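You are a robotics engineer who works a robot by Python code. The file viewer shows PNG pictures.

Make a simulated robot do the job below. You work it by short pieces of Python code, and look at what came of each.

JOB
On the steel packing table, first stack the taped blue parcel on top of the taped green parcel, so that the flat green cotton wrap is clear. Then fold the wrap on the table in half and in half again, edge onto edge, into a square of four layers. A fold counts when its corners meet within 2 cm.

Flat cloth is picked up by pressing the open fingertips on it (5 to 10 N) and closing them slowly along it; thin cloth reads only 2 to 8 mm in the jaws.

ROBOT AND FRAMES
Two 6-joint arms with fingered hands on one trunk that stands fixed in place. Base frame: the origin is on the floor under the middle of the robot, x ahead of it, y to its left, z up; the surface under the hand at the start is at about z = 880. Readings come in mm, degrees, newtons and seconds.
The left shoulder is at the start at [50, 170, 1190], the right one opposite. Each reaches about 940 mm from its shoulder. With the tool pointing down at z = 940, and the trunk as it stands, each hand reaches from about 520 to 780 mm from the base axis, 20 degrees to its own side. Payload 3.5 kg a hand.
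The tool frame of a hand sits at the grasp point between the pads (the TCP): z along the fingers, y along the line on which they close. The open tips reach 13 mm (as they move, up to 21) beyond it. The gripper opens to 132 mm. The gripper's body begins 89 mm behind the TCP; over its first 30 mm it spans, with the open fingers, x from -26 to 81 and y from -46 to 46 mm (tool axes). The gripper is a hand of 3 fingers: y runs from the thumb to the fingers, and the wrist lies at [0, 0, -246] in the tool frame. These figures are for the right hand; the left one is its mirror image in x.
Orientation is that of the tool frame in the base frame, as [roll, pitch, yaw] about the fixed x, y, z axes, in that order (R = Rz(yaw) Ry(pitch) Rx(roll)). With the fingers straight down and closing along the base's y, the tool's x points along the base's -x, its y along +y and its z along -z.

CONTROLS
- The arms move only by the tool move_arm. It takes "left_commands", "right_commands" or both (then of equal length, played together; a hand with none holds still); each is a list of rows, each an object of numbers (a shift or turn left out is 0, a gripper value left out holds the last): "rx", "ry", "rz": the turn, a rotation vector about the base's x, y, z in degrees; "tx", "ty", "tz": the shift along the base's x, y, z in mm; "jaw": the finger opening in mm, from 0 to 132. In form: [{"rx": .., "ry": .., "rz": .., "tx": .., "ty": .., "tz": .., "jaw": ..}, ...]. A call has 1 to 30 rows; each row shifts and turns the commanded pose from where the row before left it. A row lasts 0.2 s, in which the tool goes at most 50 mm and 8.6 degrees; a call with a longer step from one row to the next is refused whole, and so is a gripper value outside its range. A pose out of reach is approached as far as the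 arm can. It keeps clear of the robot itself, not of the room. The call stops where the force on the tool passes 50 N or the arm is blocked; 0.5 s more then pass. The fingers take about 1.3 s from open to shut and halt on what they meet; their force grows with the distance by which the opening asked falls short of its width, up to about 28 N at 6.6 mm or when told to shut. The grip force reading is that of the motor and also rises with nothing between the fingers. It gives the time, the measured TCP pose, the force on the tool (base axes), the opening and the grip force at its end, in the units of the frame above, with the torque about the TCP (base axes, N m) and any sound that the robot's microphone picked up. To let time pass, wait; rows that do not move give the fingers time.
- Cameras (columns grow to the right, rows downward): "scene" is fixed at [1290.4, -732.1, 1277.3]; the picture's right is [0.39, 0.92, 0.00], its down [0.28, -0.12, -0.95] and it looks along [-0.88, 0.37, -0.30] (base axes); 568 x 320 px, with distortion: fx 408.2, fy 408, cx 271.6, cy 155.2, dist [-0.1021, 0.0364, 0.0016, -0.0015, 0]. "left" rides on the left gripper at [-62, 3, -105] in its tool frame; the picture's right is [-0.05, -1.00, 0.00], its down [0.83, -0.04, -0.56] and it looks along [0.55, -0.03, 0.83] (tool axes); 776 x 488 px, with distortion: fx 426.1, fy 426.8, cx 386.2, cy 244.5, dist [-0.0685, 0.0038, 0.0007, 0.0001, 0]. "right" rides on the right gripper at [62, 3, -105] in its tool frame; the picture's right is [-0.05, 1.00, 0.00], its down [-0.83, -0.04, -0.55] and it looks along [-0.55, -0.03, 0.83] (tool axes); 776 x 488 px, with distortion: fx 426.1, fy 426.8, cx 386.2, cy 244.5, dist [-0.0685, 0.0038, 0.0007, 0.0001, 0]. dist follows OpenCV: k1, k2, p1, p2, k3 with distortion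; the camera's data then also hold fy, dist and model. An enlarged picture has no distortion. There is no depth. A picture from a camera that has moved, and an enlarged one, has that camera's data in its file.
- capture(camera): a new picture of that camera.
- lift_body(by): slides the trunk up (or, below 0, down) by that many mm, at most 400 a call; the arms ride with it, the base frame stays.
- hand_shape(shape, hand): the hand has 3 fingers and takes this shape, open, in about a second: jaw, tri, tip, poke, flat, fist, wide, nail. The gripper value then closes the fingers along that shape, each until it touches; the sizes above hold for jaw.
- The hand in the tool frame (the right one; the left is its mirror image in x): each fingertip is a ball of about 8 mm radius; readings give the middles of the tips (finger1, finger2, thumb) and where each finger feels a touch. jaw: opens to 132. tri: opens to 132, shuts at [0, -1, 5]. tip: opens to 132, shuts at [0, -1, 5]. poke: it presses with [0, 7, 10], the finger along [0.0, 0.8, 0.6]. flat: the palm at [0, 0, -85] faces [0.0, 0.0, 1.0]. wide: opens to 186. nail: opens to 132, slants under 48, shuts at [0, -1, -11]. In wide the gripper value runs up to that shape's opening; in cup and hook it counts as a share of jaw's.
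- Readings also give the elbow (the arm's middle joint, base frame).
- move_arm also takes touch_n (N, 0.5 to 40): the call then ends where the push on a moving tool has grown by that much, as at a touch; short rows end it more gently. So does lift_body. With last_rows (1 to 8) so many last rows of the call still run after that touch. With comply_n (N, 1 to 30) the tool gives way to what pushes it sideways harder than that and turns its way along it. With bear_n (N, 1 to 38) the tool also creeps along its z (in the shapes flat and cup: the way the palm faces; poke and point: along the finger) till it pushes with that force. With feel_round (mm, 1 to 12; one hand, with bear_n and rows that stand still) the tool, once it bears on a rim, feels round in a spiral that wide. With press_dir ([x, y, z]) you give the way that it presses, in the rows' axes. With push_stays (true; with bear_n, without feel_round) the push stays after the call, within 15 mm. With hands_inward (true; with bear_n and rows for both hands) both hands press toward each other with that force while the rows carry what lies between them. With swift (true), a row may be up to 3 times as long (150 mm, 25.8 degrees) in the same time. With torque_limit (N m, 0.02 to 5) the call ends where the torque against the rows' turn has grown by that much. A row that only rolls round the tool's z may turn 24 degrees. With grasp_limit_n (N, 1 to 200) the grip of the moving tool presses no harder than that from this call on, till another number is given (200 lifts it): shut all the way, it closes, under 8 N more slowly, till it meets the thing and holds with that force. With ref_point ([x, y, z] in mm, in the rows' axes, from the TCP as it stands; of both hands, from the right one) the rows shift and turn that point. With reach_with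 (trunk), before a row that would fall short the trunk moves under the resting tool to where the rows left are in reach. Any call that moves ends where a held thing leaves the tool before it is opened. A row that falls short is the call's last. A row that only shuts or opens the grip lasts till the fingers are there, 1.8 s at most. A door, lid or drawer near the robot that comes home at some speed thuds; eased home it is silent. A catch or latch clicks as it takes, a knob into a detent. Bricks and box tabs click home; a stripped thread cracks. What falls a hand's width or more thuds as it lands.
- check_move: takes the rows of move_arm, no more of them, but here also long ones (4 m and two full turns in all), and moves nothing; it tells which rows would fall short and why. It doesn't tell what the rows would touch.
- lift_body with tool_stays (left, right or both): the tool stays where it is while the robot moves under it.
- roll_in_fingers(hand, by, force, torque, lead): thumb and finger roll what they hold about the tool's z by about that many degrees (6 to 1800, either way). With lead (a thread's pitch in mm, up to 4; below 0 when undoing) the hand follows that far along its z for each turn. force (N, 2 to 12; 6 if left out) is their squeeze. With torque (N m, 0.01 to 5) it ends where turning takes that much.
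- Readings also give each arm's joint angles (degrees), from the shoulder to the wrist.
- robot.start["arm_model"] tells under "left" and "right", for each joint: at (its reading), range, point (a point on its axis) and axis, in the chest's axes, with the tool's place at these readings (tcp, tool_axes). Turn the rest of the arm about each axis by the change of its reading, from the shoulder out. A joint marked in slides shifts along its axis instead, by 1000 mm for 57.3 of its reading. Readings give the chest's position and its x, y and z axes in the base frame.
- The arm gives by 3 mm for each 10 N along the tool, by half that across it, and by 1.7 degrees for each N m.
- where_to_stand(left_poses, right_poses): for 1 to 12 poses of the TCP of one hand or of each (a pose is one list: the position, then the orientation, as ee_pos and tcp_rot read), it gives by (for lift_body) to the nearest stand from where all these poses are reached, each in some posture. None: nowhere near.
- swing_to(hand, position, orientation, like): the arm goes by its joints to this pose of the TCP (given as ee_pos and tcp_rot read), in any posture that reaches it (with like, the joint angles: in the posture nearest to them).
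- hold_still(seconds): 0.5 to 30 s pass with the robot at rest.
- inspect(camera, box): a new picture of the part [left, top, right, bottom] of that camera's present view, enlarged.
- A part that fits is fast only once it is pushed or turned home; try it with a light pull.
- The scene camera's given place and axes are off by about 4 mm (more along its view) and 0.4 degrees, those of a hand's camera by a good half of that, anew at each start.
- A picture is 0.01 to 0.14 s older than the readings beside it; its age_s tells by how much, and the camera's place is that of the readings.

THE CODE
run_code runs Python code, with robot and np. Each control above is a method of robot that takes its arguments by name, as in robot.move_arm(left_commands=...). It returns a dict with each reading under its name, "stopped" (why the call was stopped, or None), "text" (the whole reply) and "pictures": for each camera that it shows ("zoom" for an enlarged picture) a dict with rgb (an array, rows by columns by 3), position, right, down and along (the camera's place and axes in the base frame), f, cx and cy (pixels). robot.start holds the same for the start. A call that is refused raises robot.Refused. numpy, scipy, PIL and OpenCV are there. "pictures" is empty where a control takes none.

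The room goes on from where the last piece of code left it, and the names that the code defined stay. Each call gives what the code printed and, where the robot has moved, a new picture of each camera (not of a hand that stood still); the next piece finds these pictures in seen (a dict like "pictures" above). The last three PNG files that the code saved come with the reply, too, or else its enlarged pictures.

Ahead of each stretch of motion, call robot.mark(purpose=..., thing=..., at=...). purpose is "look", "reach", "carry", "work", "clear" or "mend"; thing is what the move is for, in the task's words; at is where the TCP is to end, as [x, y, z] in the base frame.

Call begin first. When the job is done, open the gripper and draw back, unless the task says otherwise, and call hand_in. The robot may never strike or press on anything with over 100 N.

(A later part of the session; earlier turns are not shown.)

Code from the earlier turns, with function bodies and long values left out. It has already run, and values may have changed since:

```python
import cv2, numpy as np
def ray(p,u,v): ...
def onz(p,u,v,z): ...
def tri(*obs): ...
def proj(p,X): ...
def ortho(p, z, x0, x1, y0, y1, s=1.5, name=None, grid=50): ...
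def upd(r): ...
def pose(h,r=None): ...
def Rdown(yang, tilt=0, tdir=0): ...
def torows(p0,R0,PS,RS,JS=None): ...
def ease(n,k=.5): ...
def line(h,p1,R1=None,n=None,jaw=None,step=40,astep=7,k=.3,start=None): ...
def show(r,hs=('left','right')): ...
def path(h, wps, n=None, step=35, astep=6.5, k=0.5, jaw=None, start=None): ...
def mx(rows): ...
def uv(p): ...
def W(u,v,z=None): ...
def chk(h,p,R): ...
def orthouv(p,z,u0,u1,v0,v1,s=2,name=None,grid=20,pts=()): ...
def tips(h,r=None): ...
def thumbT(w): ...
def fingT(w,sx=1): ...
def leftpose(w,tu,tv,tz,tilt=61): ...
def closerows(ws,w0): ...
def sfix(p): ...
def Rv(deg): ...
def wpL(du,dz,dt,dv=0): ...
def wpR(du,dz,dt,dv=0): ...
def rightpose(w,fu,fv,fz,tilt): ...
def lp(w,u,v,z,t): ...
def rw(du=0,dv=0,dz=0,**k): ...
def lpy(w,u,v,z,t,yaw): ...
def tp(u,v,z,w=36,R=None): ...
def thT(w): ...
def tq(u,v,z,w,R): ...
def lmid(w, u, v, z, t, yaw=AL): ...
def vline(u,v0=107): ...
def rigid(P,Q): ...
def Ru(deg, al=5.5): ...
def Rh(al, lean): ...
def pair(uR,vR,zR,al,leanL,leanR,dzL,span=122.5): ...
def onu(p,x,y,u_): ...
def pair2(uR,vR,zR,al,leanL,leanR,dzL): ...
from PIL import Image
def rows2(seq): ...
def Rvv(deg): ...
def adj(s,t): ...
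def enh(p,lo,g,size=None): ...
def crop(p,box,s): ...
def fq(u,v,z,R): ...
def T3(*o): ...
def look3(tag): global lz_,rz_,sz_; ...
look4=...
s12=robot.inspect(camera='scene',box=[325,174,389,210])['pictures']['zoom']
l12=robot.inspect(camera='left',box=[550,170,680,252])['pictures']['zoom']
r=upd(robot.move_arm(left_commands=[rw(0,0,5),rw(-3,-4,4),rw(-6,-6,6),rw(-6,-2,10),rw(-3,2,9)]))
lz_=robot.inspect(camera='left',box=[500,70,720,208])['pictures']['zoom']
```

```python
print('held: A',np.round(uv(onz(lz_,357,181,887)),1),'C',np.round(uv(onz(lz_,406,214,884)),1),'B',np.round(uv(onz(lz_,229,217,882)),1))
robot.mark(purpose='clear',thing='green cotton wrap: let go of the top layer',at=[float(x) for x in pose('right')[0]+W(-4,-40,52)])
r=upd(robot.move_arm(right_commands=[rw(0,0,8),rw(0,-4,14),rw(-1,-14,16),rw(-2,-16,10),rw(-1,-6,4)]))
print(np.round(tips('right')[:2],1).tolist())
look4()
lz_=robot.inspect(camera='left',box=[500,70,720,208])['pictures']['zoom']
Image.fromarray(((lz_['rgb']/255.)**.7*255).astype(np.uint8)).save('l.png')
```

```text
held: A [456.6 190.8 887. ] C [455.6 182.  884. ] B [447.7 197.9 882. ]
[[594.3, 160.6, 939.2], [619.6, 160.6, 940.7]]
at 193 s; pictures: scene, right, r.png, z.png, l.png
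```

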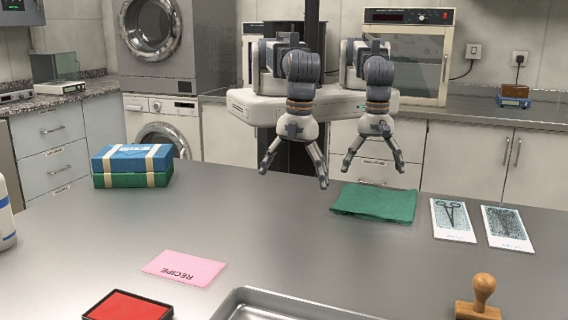

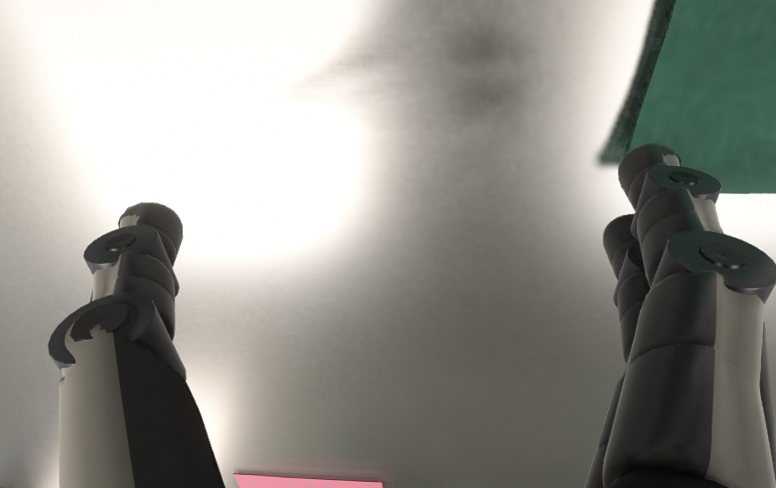

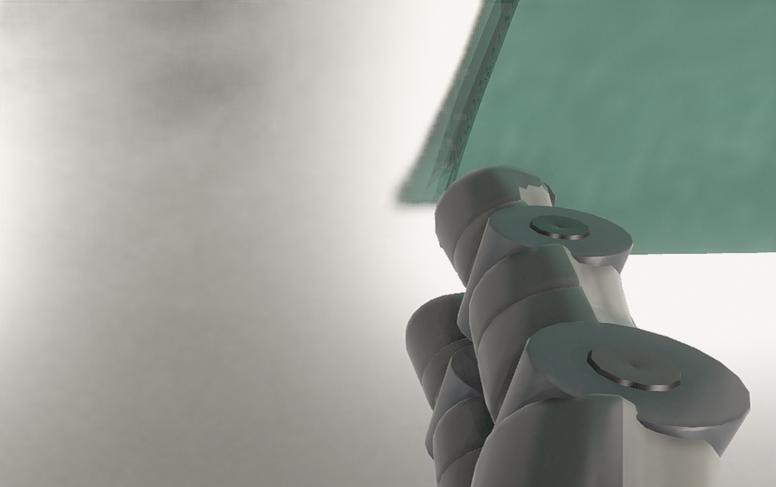

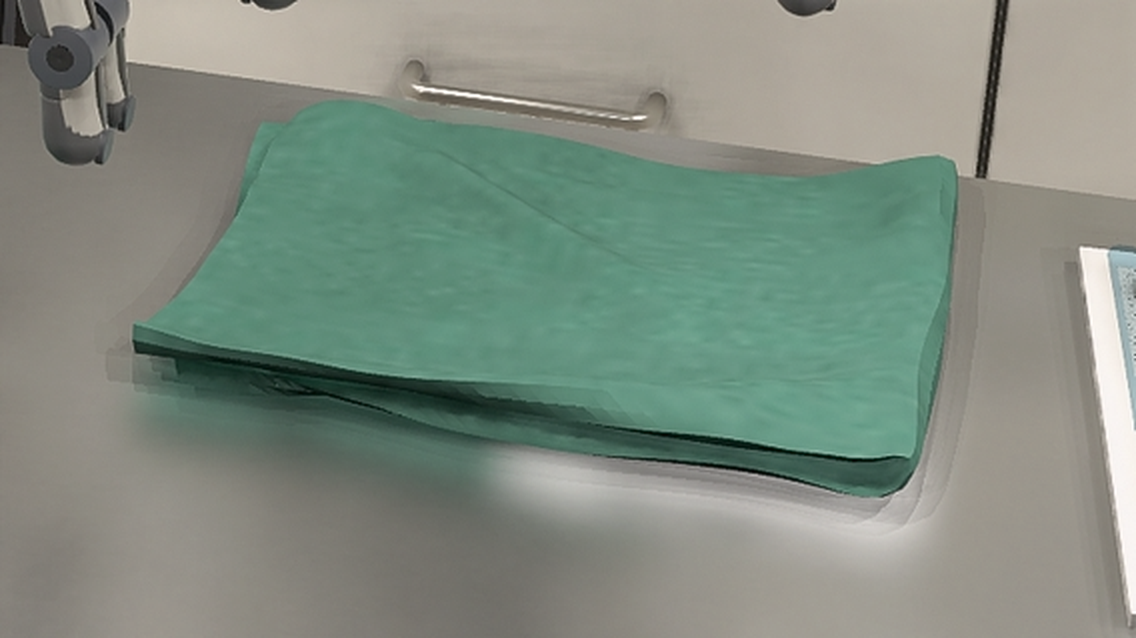

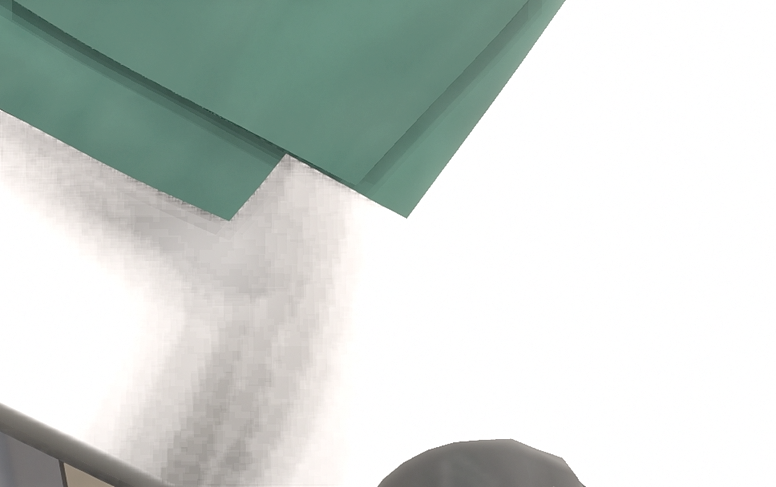

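```python
s13=robot.inspect(camera='scene',box=[330,176,378,203])['pictures']['zoom']
Image.fromarray(s13['rgb']).resize((1136,638),Image.LANCZOS).save('z.png')
s14=robot.inspect(camera='scene',box=[322,196,370,223])['pictures']['zoom']
Image.fromarray(((s14['rgb']/255.)**.7*255).astype(np.uint8)).resize((1136,638),Image.LANCZOS).save('o1.png')
l13=robot.inspect(camera='left',box=[545,65,665,141])['pictures']['zoom']
enh(l13,70,2.8).save('l.png')
for nm,(x,y),zs in [('A',(357,187),(886,888,890)),('C',(407,217),(882,884,886)),('B',(230,220),(881.5,883))]:
    for z_ in zs:
        X=onz(lz_,x,y,z_);print(nm,np.round(uv(X),1),np.round(proj(sfix(s13),X)*2))
```

```text
A [456.4 190.1 886. ] [[391. 200.]]
A [456.5 191.3 888. ] [[403. 185.]]
A [456.6 192.5 890. ] [[415. 170.]]
C [455.6 180.7 882. ] [[305. 221.]]
C [455.8 182.  884. ] [[318. 206.]]
C [455.9 183.3 886. ] [[330. 191.]]
B [447.8 197.6 881.5] [[468. 219.]]
B [448.  198.4 883. ] [[476. 208.]]
at 193 s; pictures: z.png, o1.png, l.png
```

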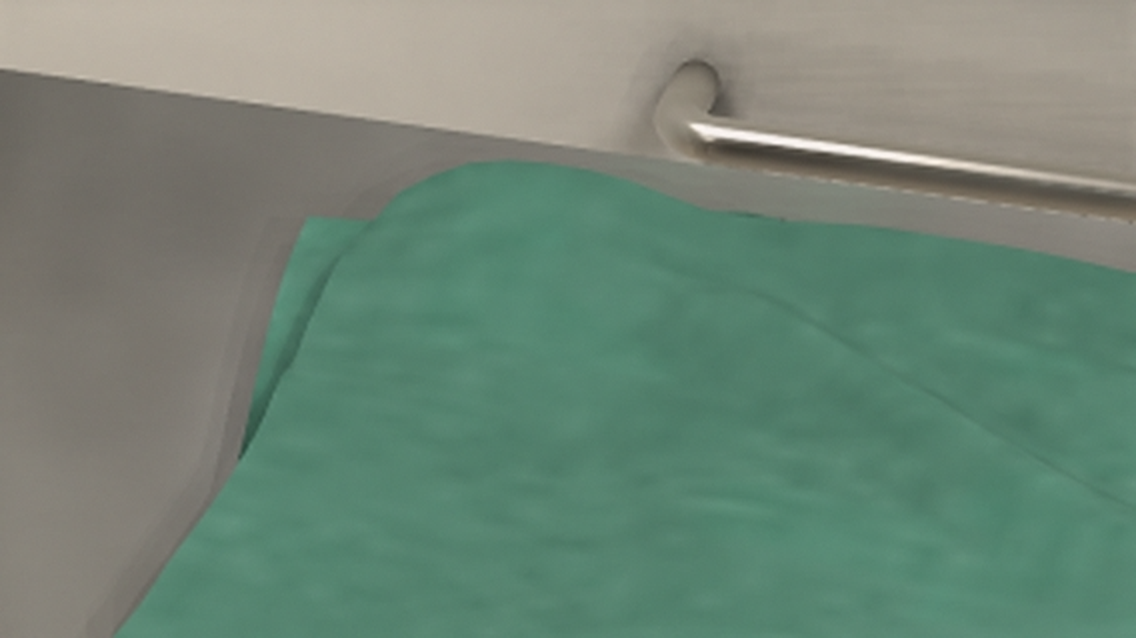

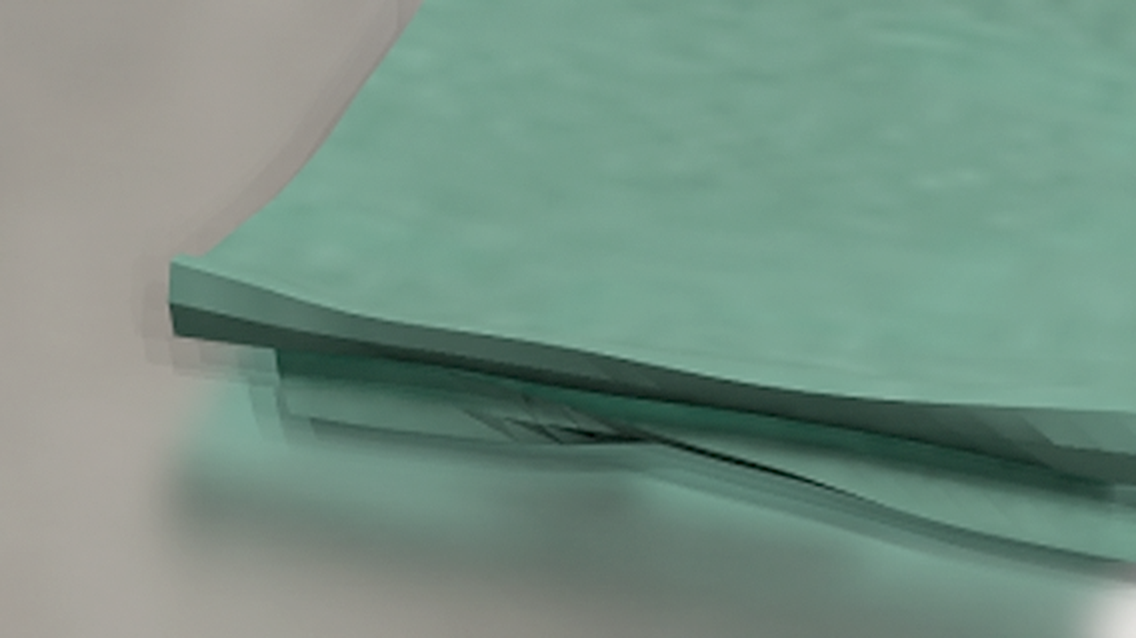

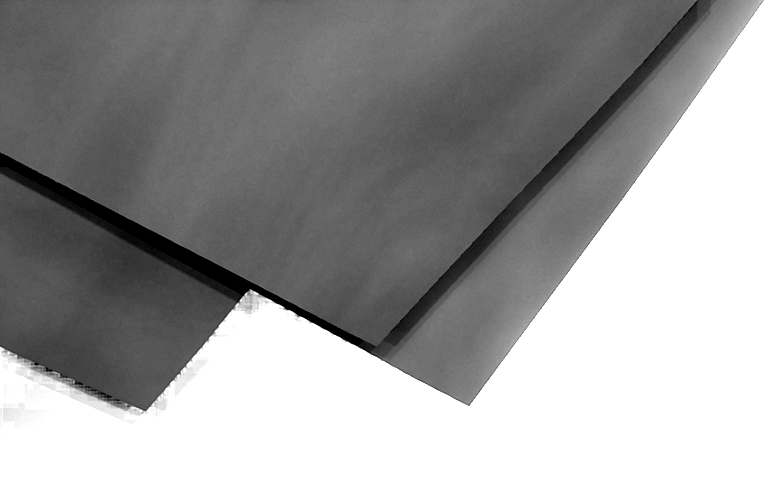

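```python
RL2=Rh(-5,-1.0);hL=tq(448.5,219,922,120,RL2)
hR=(W(492,105,962),Rh(2,16))
n=5
L=path('left',[hL],n=n,jaw=[132,128,120,120,120]);R=path('right',[hR],n=n)
print(mx(L),mx(R));ck=robot.check_move(left_commands=L,right_commands=R)['text'];print(ck[:100])
if 'every row is in reach' in ck:
    robot.mark(purpose='mend',thing='green cotton wrap: left hand over the bottom margin and the crease',at=[float(x) for x in hL[0]])
    r=upd(robot.move_arm(left_commands=L,right_commands=R));print(r['stopped'])
    print(np.round(tips('left'),1).tolist(),np.round(tips('right')[:2],1).tolist())
    rz_=robot.inspect(camera='right',box=[566,0,746,130])['pictures']['zoom']
    lz2=robot.inspect(camera='left',box=[560,80,740,193])['pictures']['zoom']
    g=lambda p,e:Image.fromarray(((p['rgb']/255.)**e*255).astype(np.uint8))
    g(rz_,.6).save('r.png');g(lz2,.7).save('l.png')
    pl=robot.capture(camera='left')['pictures']['left'];o2=orthouv(pl,884,425,505,160,390,s=6,grid=10);o2=((o2/255.)**0.75*255).astype(np.uint8);Image.fromarray(o2).save('o2.png')
```

```text
(5, np.float64(15.016015471129275), np.float64(6.493948762245791)) (5, np.float64(28.746905297082254), np.float64(3.286778470729106))
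every row is in reach
left fingertips at the last pose, as now bent (base frame): [[592.0, -47.0, 92
None
[[471.4, 353.8, 922.9], [447.6, 355.3, 922.8], [446.8, 218.6, 922.8]] [[478.9, 176.2, 935.6], [504.1, 178.6, 936.9]]
at 196 s; pictures: scene, right, left, r.png, l.png, o2.png
```

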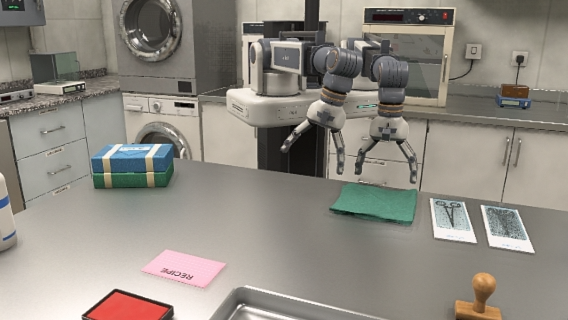

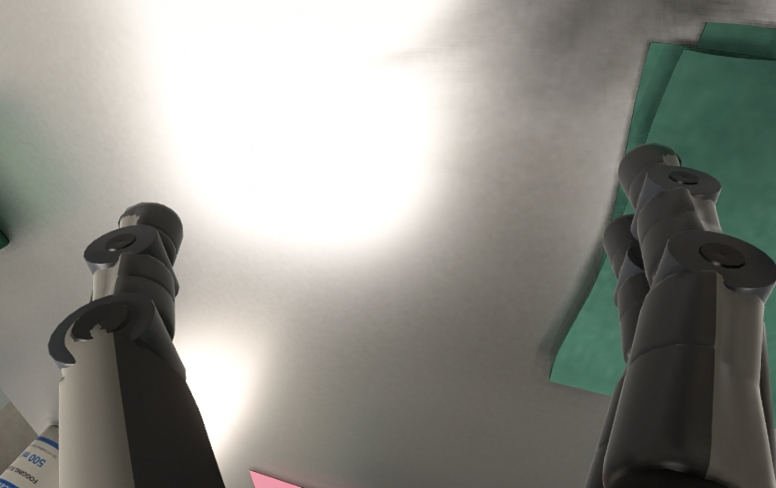

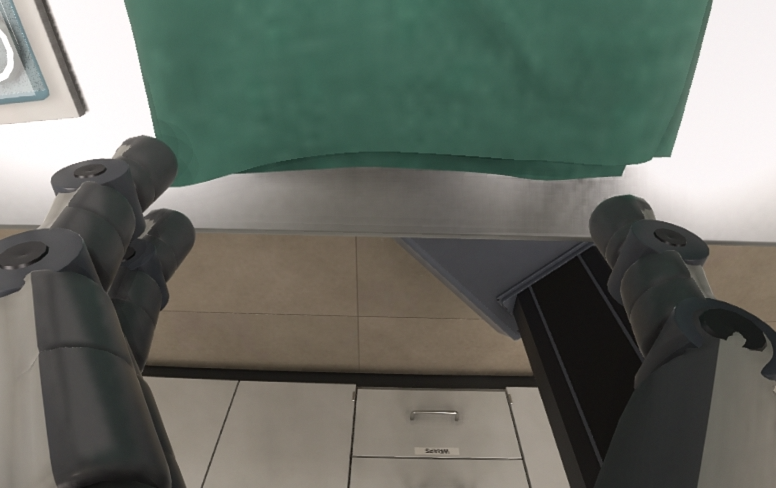

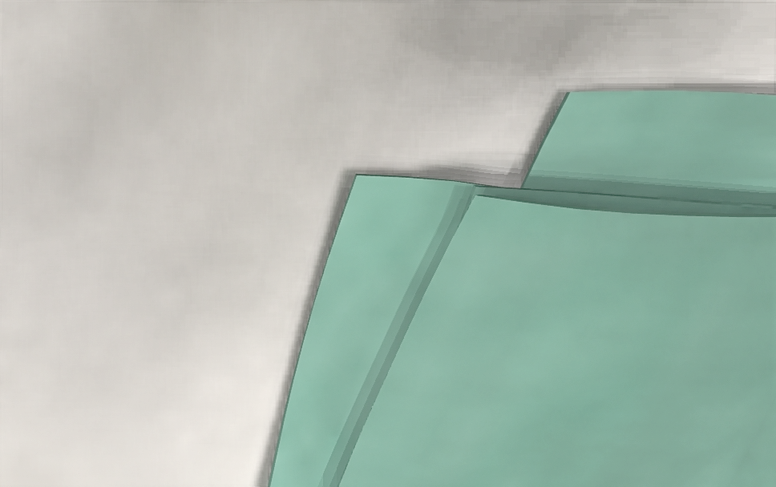

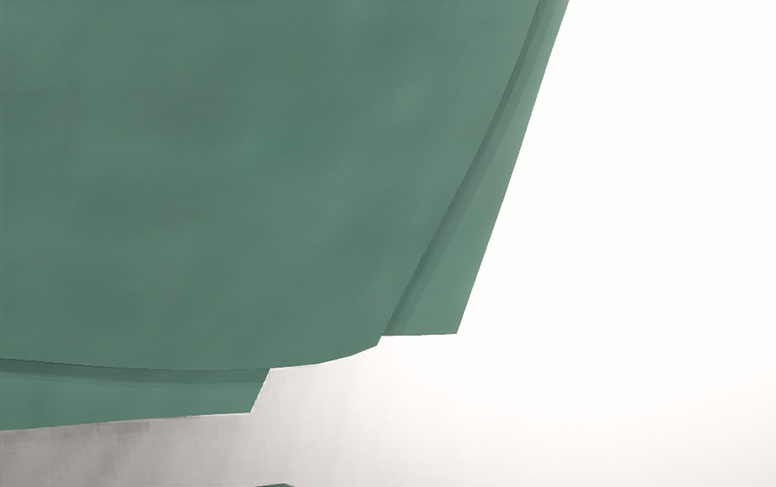

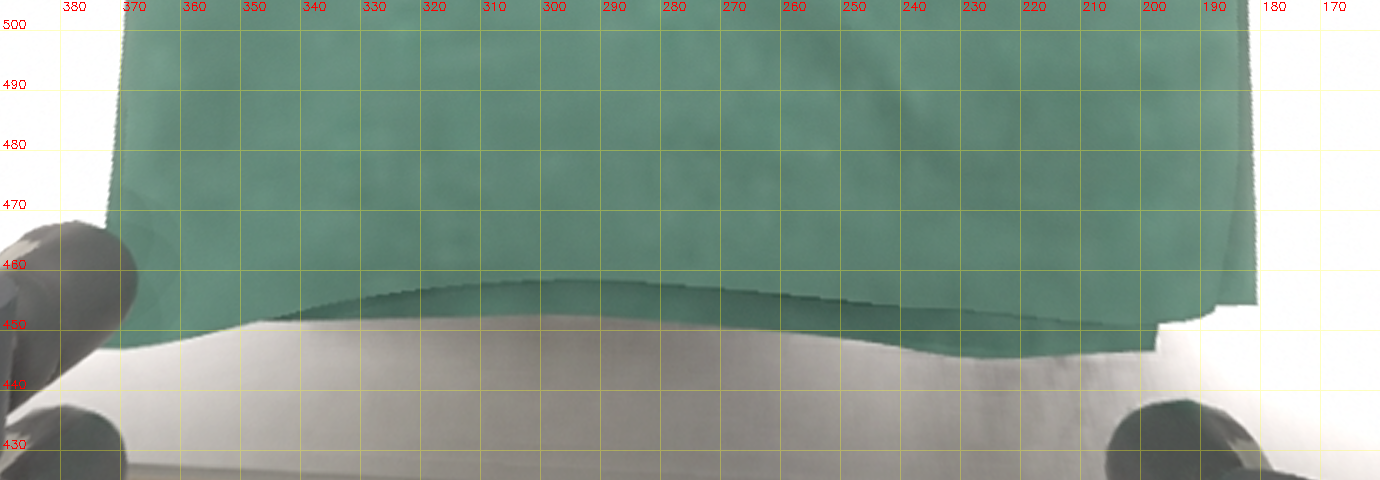

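```python
K={}
for nm,a,b,c in [('A',(477,195),(377,345),(357,187)),('C',(356,175),(457,333),(407,217)),('B',(570,92),(250,412),(230,220))]:
    t1=T3((rz_,*a),(lz2,*b));t2=T3((rz_,*a),(lz_,*c));t3=T3((rz_,*a),(lz2,*b),(lz_,*c));K[nm]=(t1[0],t2[0],t3[0]);print(nm,t1,t2,t3)
for i in range(3): print({p:round(float(np.linalg.norm(K[p[0]][i]-K[p[1]][i])),1) for p in('AB','AC','BC')})
print('ER',T3((seen['right'],551,381),(sfix(s14),85,151)))
```

```text
A (array([455.8, 191.6, 890.8]), [0.0, 0.0]) (array([456.3, 192.1, 889.1]), [0.3, 0.3]) (array([456.1, 191.9, 890.2]), [0.2, 0.7, 0.9])
C (array([454.8, 181.6, 886.2]), [0.0, 0.0]) (array([455.4, 182.1, 884. ]), [0.3, 0.3]) (array([455.1, 182. , 885.4]), [0.3, 0.9, 1.1])
B (array([447.2, 198.1, 885.5]), [0.2, 0.2]) (array([447.8, 198.7, 883.4]), [0.3, 0.3]) (array([447.5, 198.5, 884.8]), [0.3, 0.9, 1.0])
{'AB': 12.0, 'AC': 11.1, 'BC': 18.2}
{'AB': 12.2, 'AC': 11.3, 'BC': 18.3}
{'AB': 12.1, 'AC': 11.0, 'BC': 18.2}
ER (array([630. , 179.3, 892.2]), [0.8, 0.8])
at 196 s; pictures: none, as the robot has not moved
```

```python
print('EL',np.round(uv(onz(sfix(s14),139,188,884)),1))
eL=(W(405,330,1050),Rh(0,0));eR=(W(520,0,1055),Rh(0,4))
n=5
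L=path('left',[(W(445,294,985),Rh(-3,0)),eL],n=n,jaw=132);R=path('right',[(W(500,75,1010),Rh(1,12)),eR],n=n,jaw=132)
print(mx(L),mx(R));ck=robot.check_move(left_commands=L,right_commands=R)['text'];print(ck[:300])
if 'every row is in reach' in ck:
    robot.mark(purpose='clear',thing='folded green cotton wrap: draw both hands back',at=[float(x) for x in eL[0]])
    r=upd(robot.move_arm(left_commands=L,right_commands=R));show(r)
    f1=robot.inspect(camera='scene',box=[310,168,440,241])['pictures']['zoom']
    Image.fromarray(f1['rgb']).resize((1136,638),Image.LANCZOS).save('z.png')
    f2=robot.inspect(camera='scene',box=[70,128,200,201])['pictures']['zoom']
    Image.fromarray(f2['rgb']).save('o1.png')
    f0=robot.capture(camera='scene')['pictures']['scene']
    Image.fromarray(np.vstack([np.array(Image.fromarray(robot.start['pictures']['scene']['rgb']).resize((1136,640),Image.LANCZOS)),np.array(Image.fromarray(f0['rgb']).resize((1136,640),Image.LANCZOS))])).save('o2.png')
```

```text
EL [625.7 188.4 884. ]
(5, np.float64(34.08355377245515), np.float64(1.2952462316212636)) (5, np.float64(35.89827997970414), np.float64(3.322091765569286))
right hand would fall short: row 2, 3, 4, 5 (row 2: joint 3 at its end (1 is at the shoulder); short by 22.0 mm and 2.0 degrees; no clear posture reaches the last pose from here; it does with the tool turned by [15.0, 1.0, -1.0] degrees about the base axes; with reach_with the robot looks for a plac
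at 196 s; pictures: scene
```

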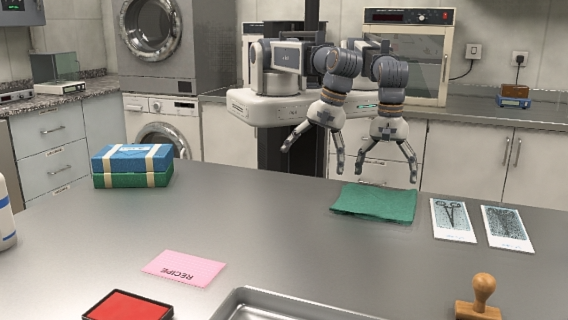

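```python
eL=(W(410,325,1040),Rh(0,0));eR=(W(575,20,1045),Rh(0,8))
n=5
L=path('left',[(W(445,294,985),Rh(-3,0)),eL],n=n,jaw=132);R=path('right',[(W(528,72,1008),Rh(1,14)),eR],n=n,jaw=132)
print(mx(L),mx(R));ck=robot.check_move(left_commands=L,right_commands=R)['text'];print(ck[:300])
if 'every row is in reach' in ck:
    robot.mark(purpose='clear',thing='folded green cotton wrap: draw both hands back',at=[float(x) for x in eL[0]])
    r=upd(robot.move_arm(left_commands=L,right_commands=R));show(r)
    f1=robot.inspect(camera='scene',box=[310,168,440,241])['pictures']['zoom']
    Image.fromarray(f1['rgb']).resize((1136,638),Image.LANCZOS).save('z.png')
    f2=robot.inspect(camera='scene',box=[70,128,200,201])['pictures']['zoom']
    Image.fromarray(f2['rgb']).save('o1.png')
    f0=robot.capture(camera='scene')['pictures']['scene']
    Image.fromarray(np.vstack([np.array(Image.fromarray(robot.start['pictures']['scene']['rgb']).resize((1136,640),Image.LANCZOS)),np.array(Image.fromarray(f0['rgb']).resize((1136,640),Image.LANCZOS))])).save('o2.png')
```

```text
(5, np.float64(30.89350202770849), np.float64(1.3335571015632064)) (5, np.float64(36.56919188456915), np.float64(2.529845167944581))
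every row is in reach
left fingertips at the last pose, as now bent (base frame): [[577.0, 11.0, 1035.0], [558.0, 26.0, 1034.0], [476.0, -83.0, 1036.0]]
right fingertips at the last pose, as now bent (base frame): [[480.0, -307.0, 1029.0], [499.0, -322.0, 1030.0], [391.0, -424.0, 1052.0]]
t 197.8 stopped None
left ee_pos=[522.8, -32.7, 1040.7] tcp_rot=[180.0, -0.1, 137.9] wrist_force=[0.7, 0.3, -0.6] opening=131.3 finger_force=0.0 fingertips=[[-11.3, 73.8, 5.4], [12.1, 74.5, 6.6], [-0.2, -75.2, 4.4]] joint angles=[-23.2, 100.6, 0.0, 5.9, -0.1, -100.7, 71.1]
right ee_pos=[438.6, -369.6, 1045.1] tcp_rot=[-171.9, 0.2, 138.0] wrist_force=[-0.2, -0.3, -0.4] opening=132.0 finger_force=0.1 fingertips=[[12.3, 74.4, 5.9], [-13.0, 75.6, 4.3], [0.1, -74.5, 4.1]] joint angles=[22.8, 102.5, 0.0, 2.1, -8.0, -104.8, -72.8]
left joints allow a turn about the tool's z of [240.0, -100.0]
right joints allow a turn about the tool's z of [240.0, -100.0]
at 198 s; pictures: scene, right, left, z.png, o1.png, o2.png
```

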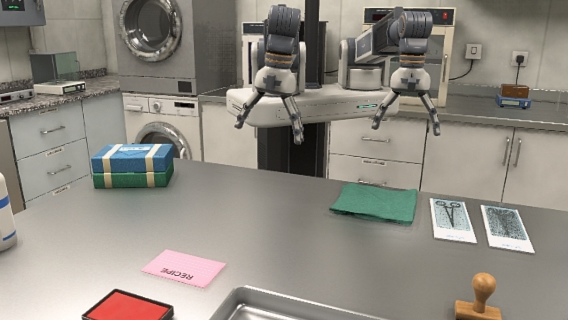

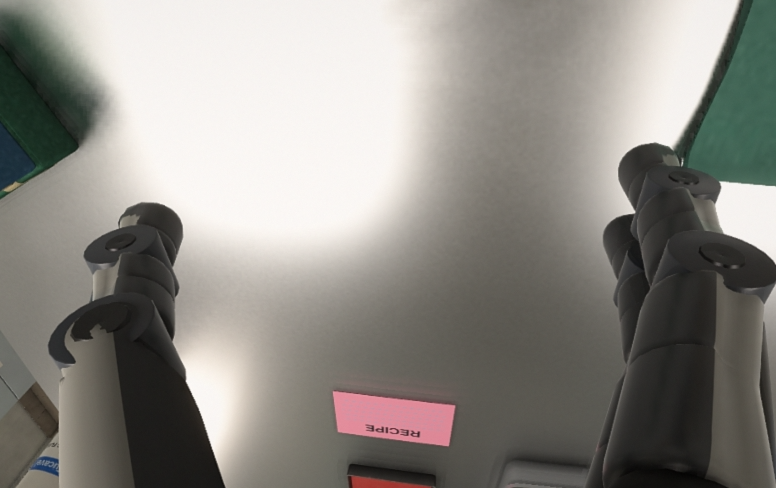

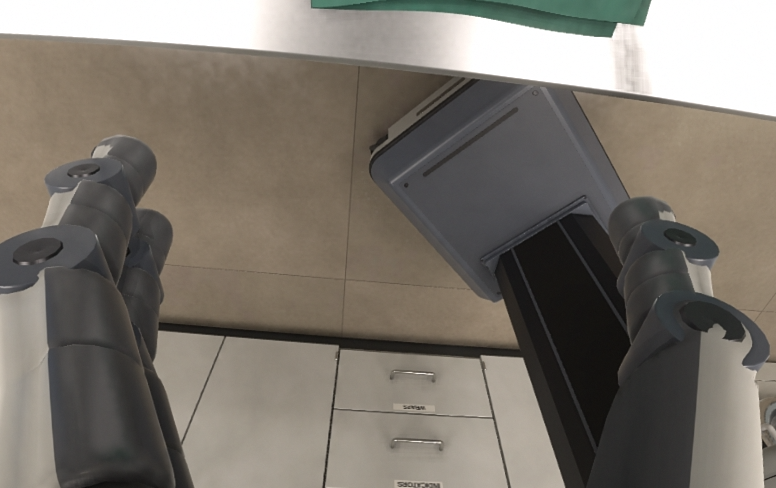

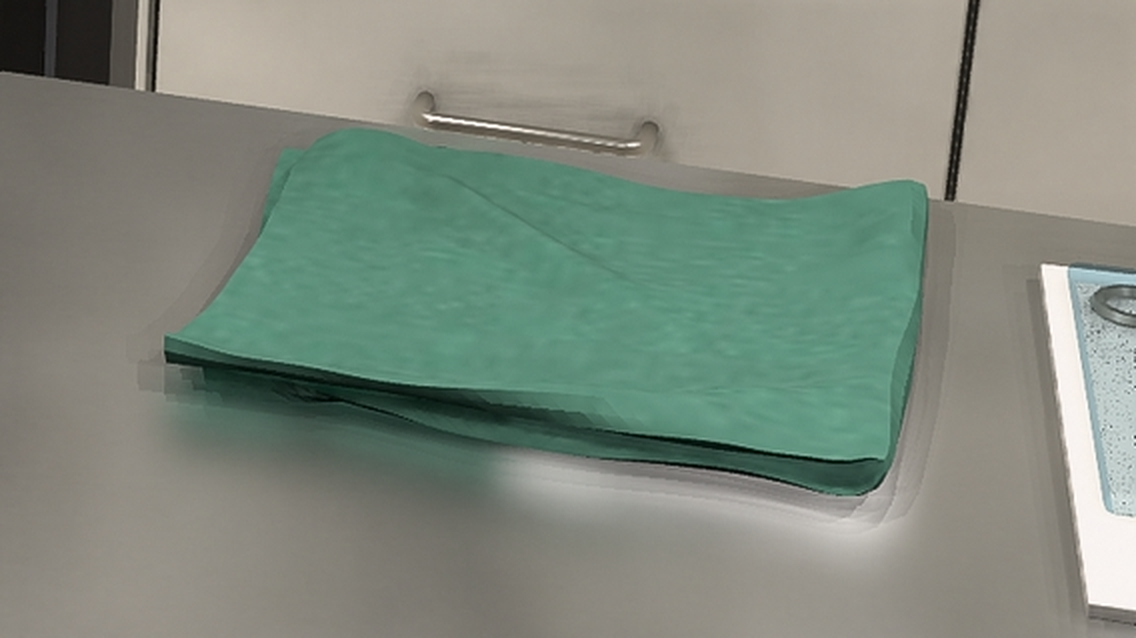

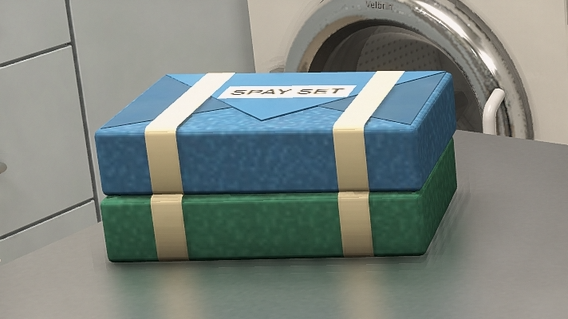

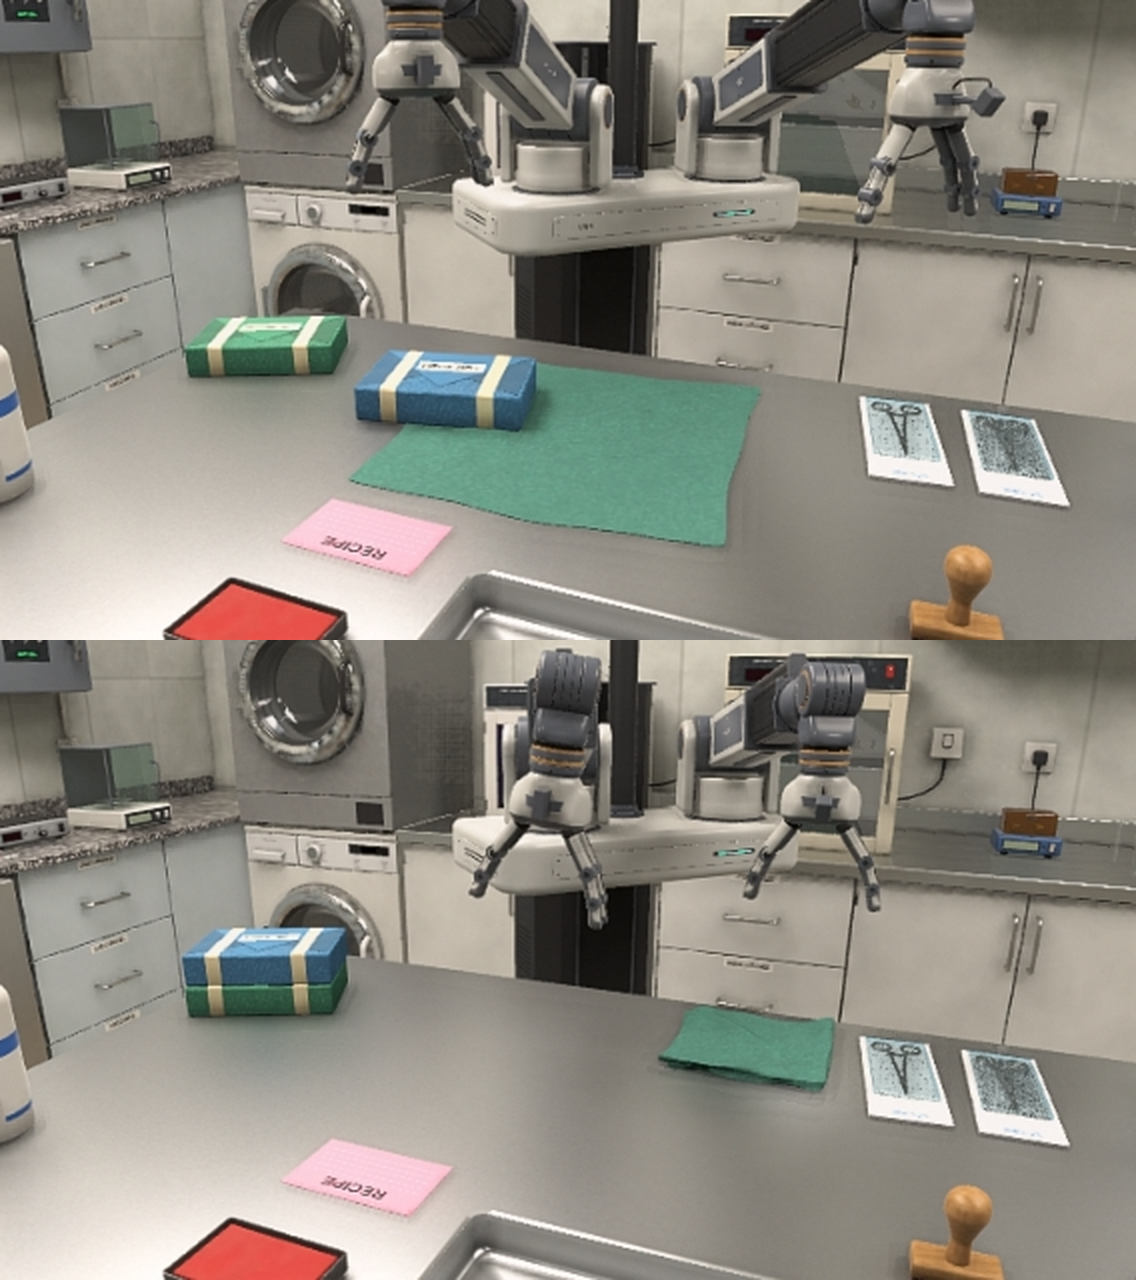

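Request:
hand_in()

```text
Handed in.
```

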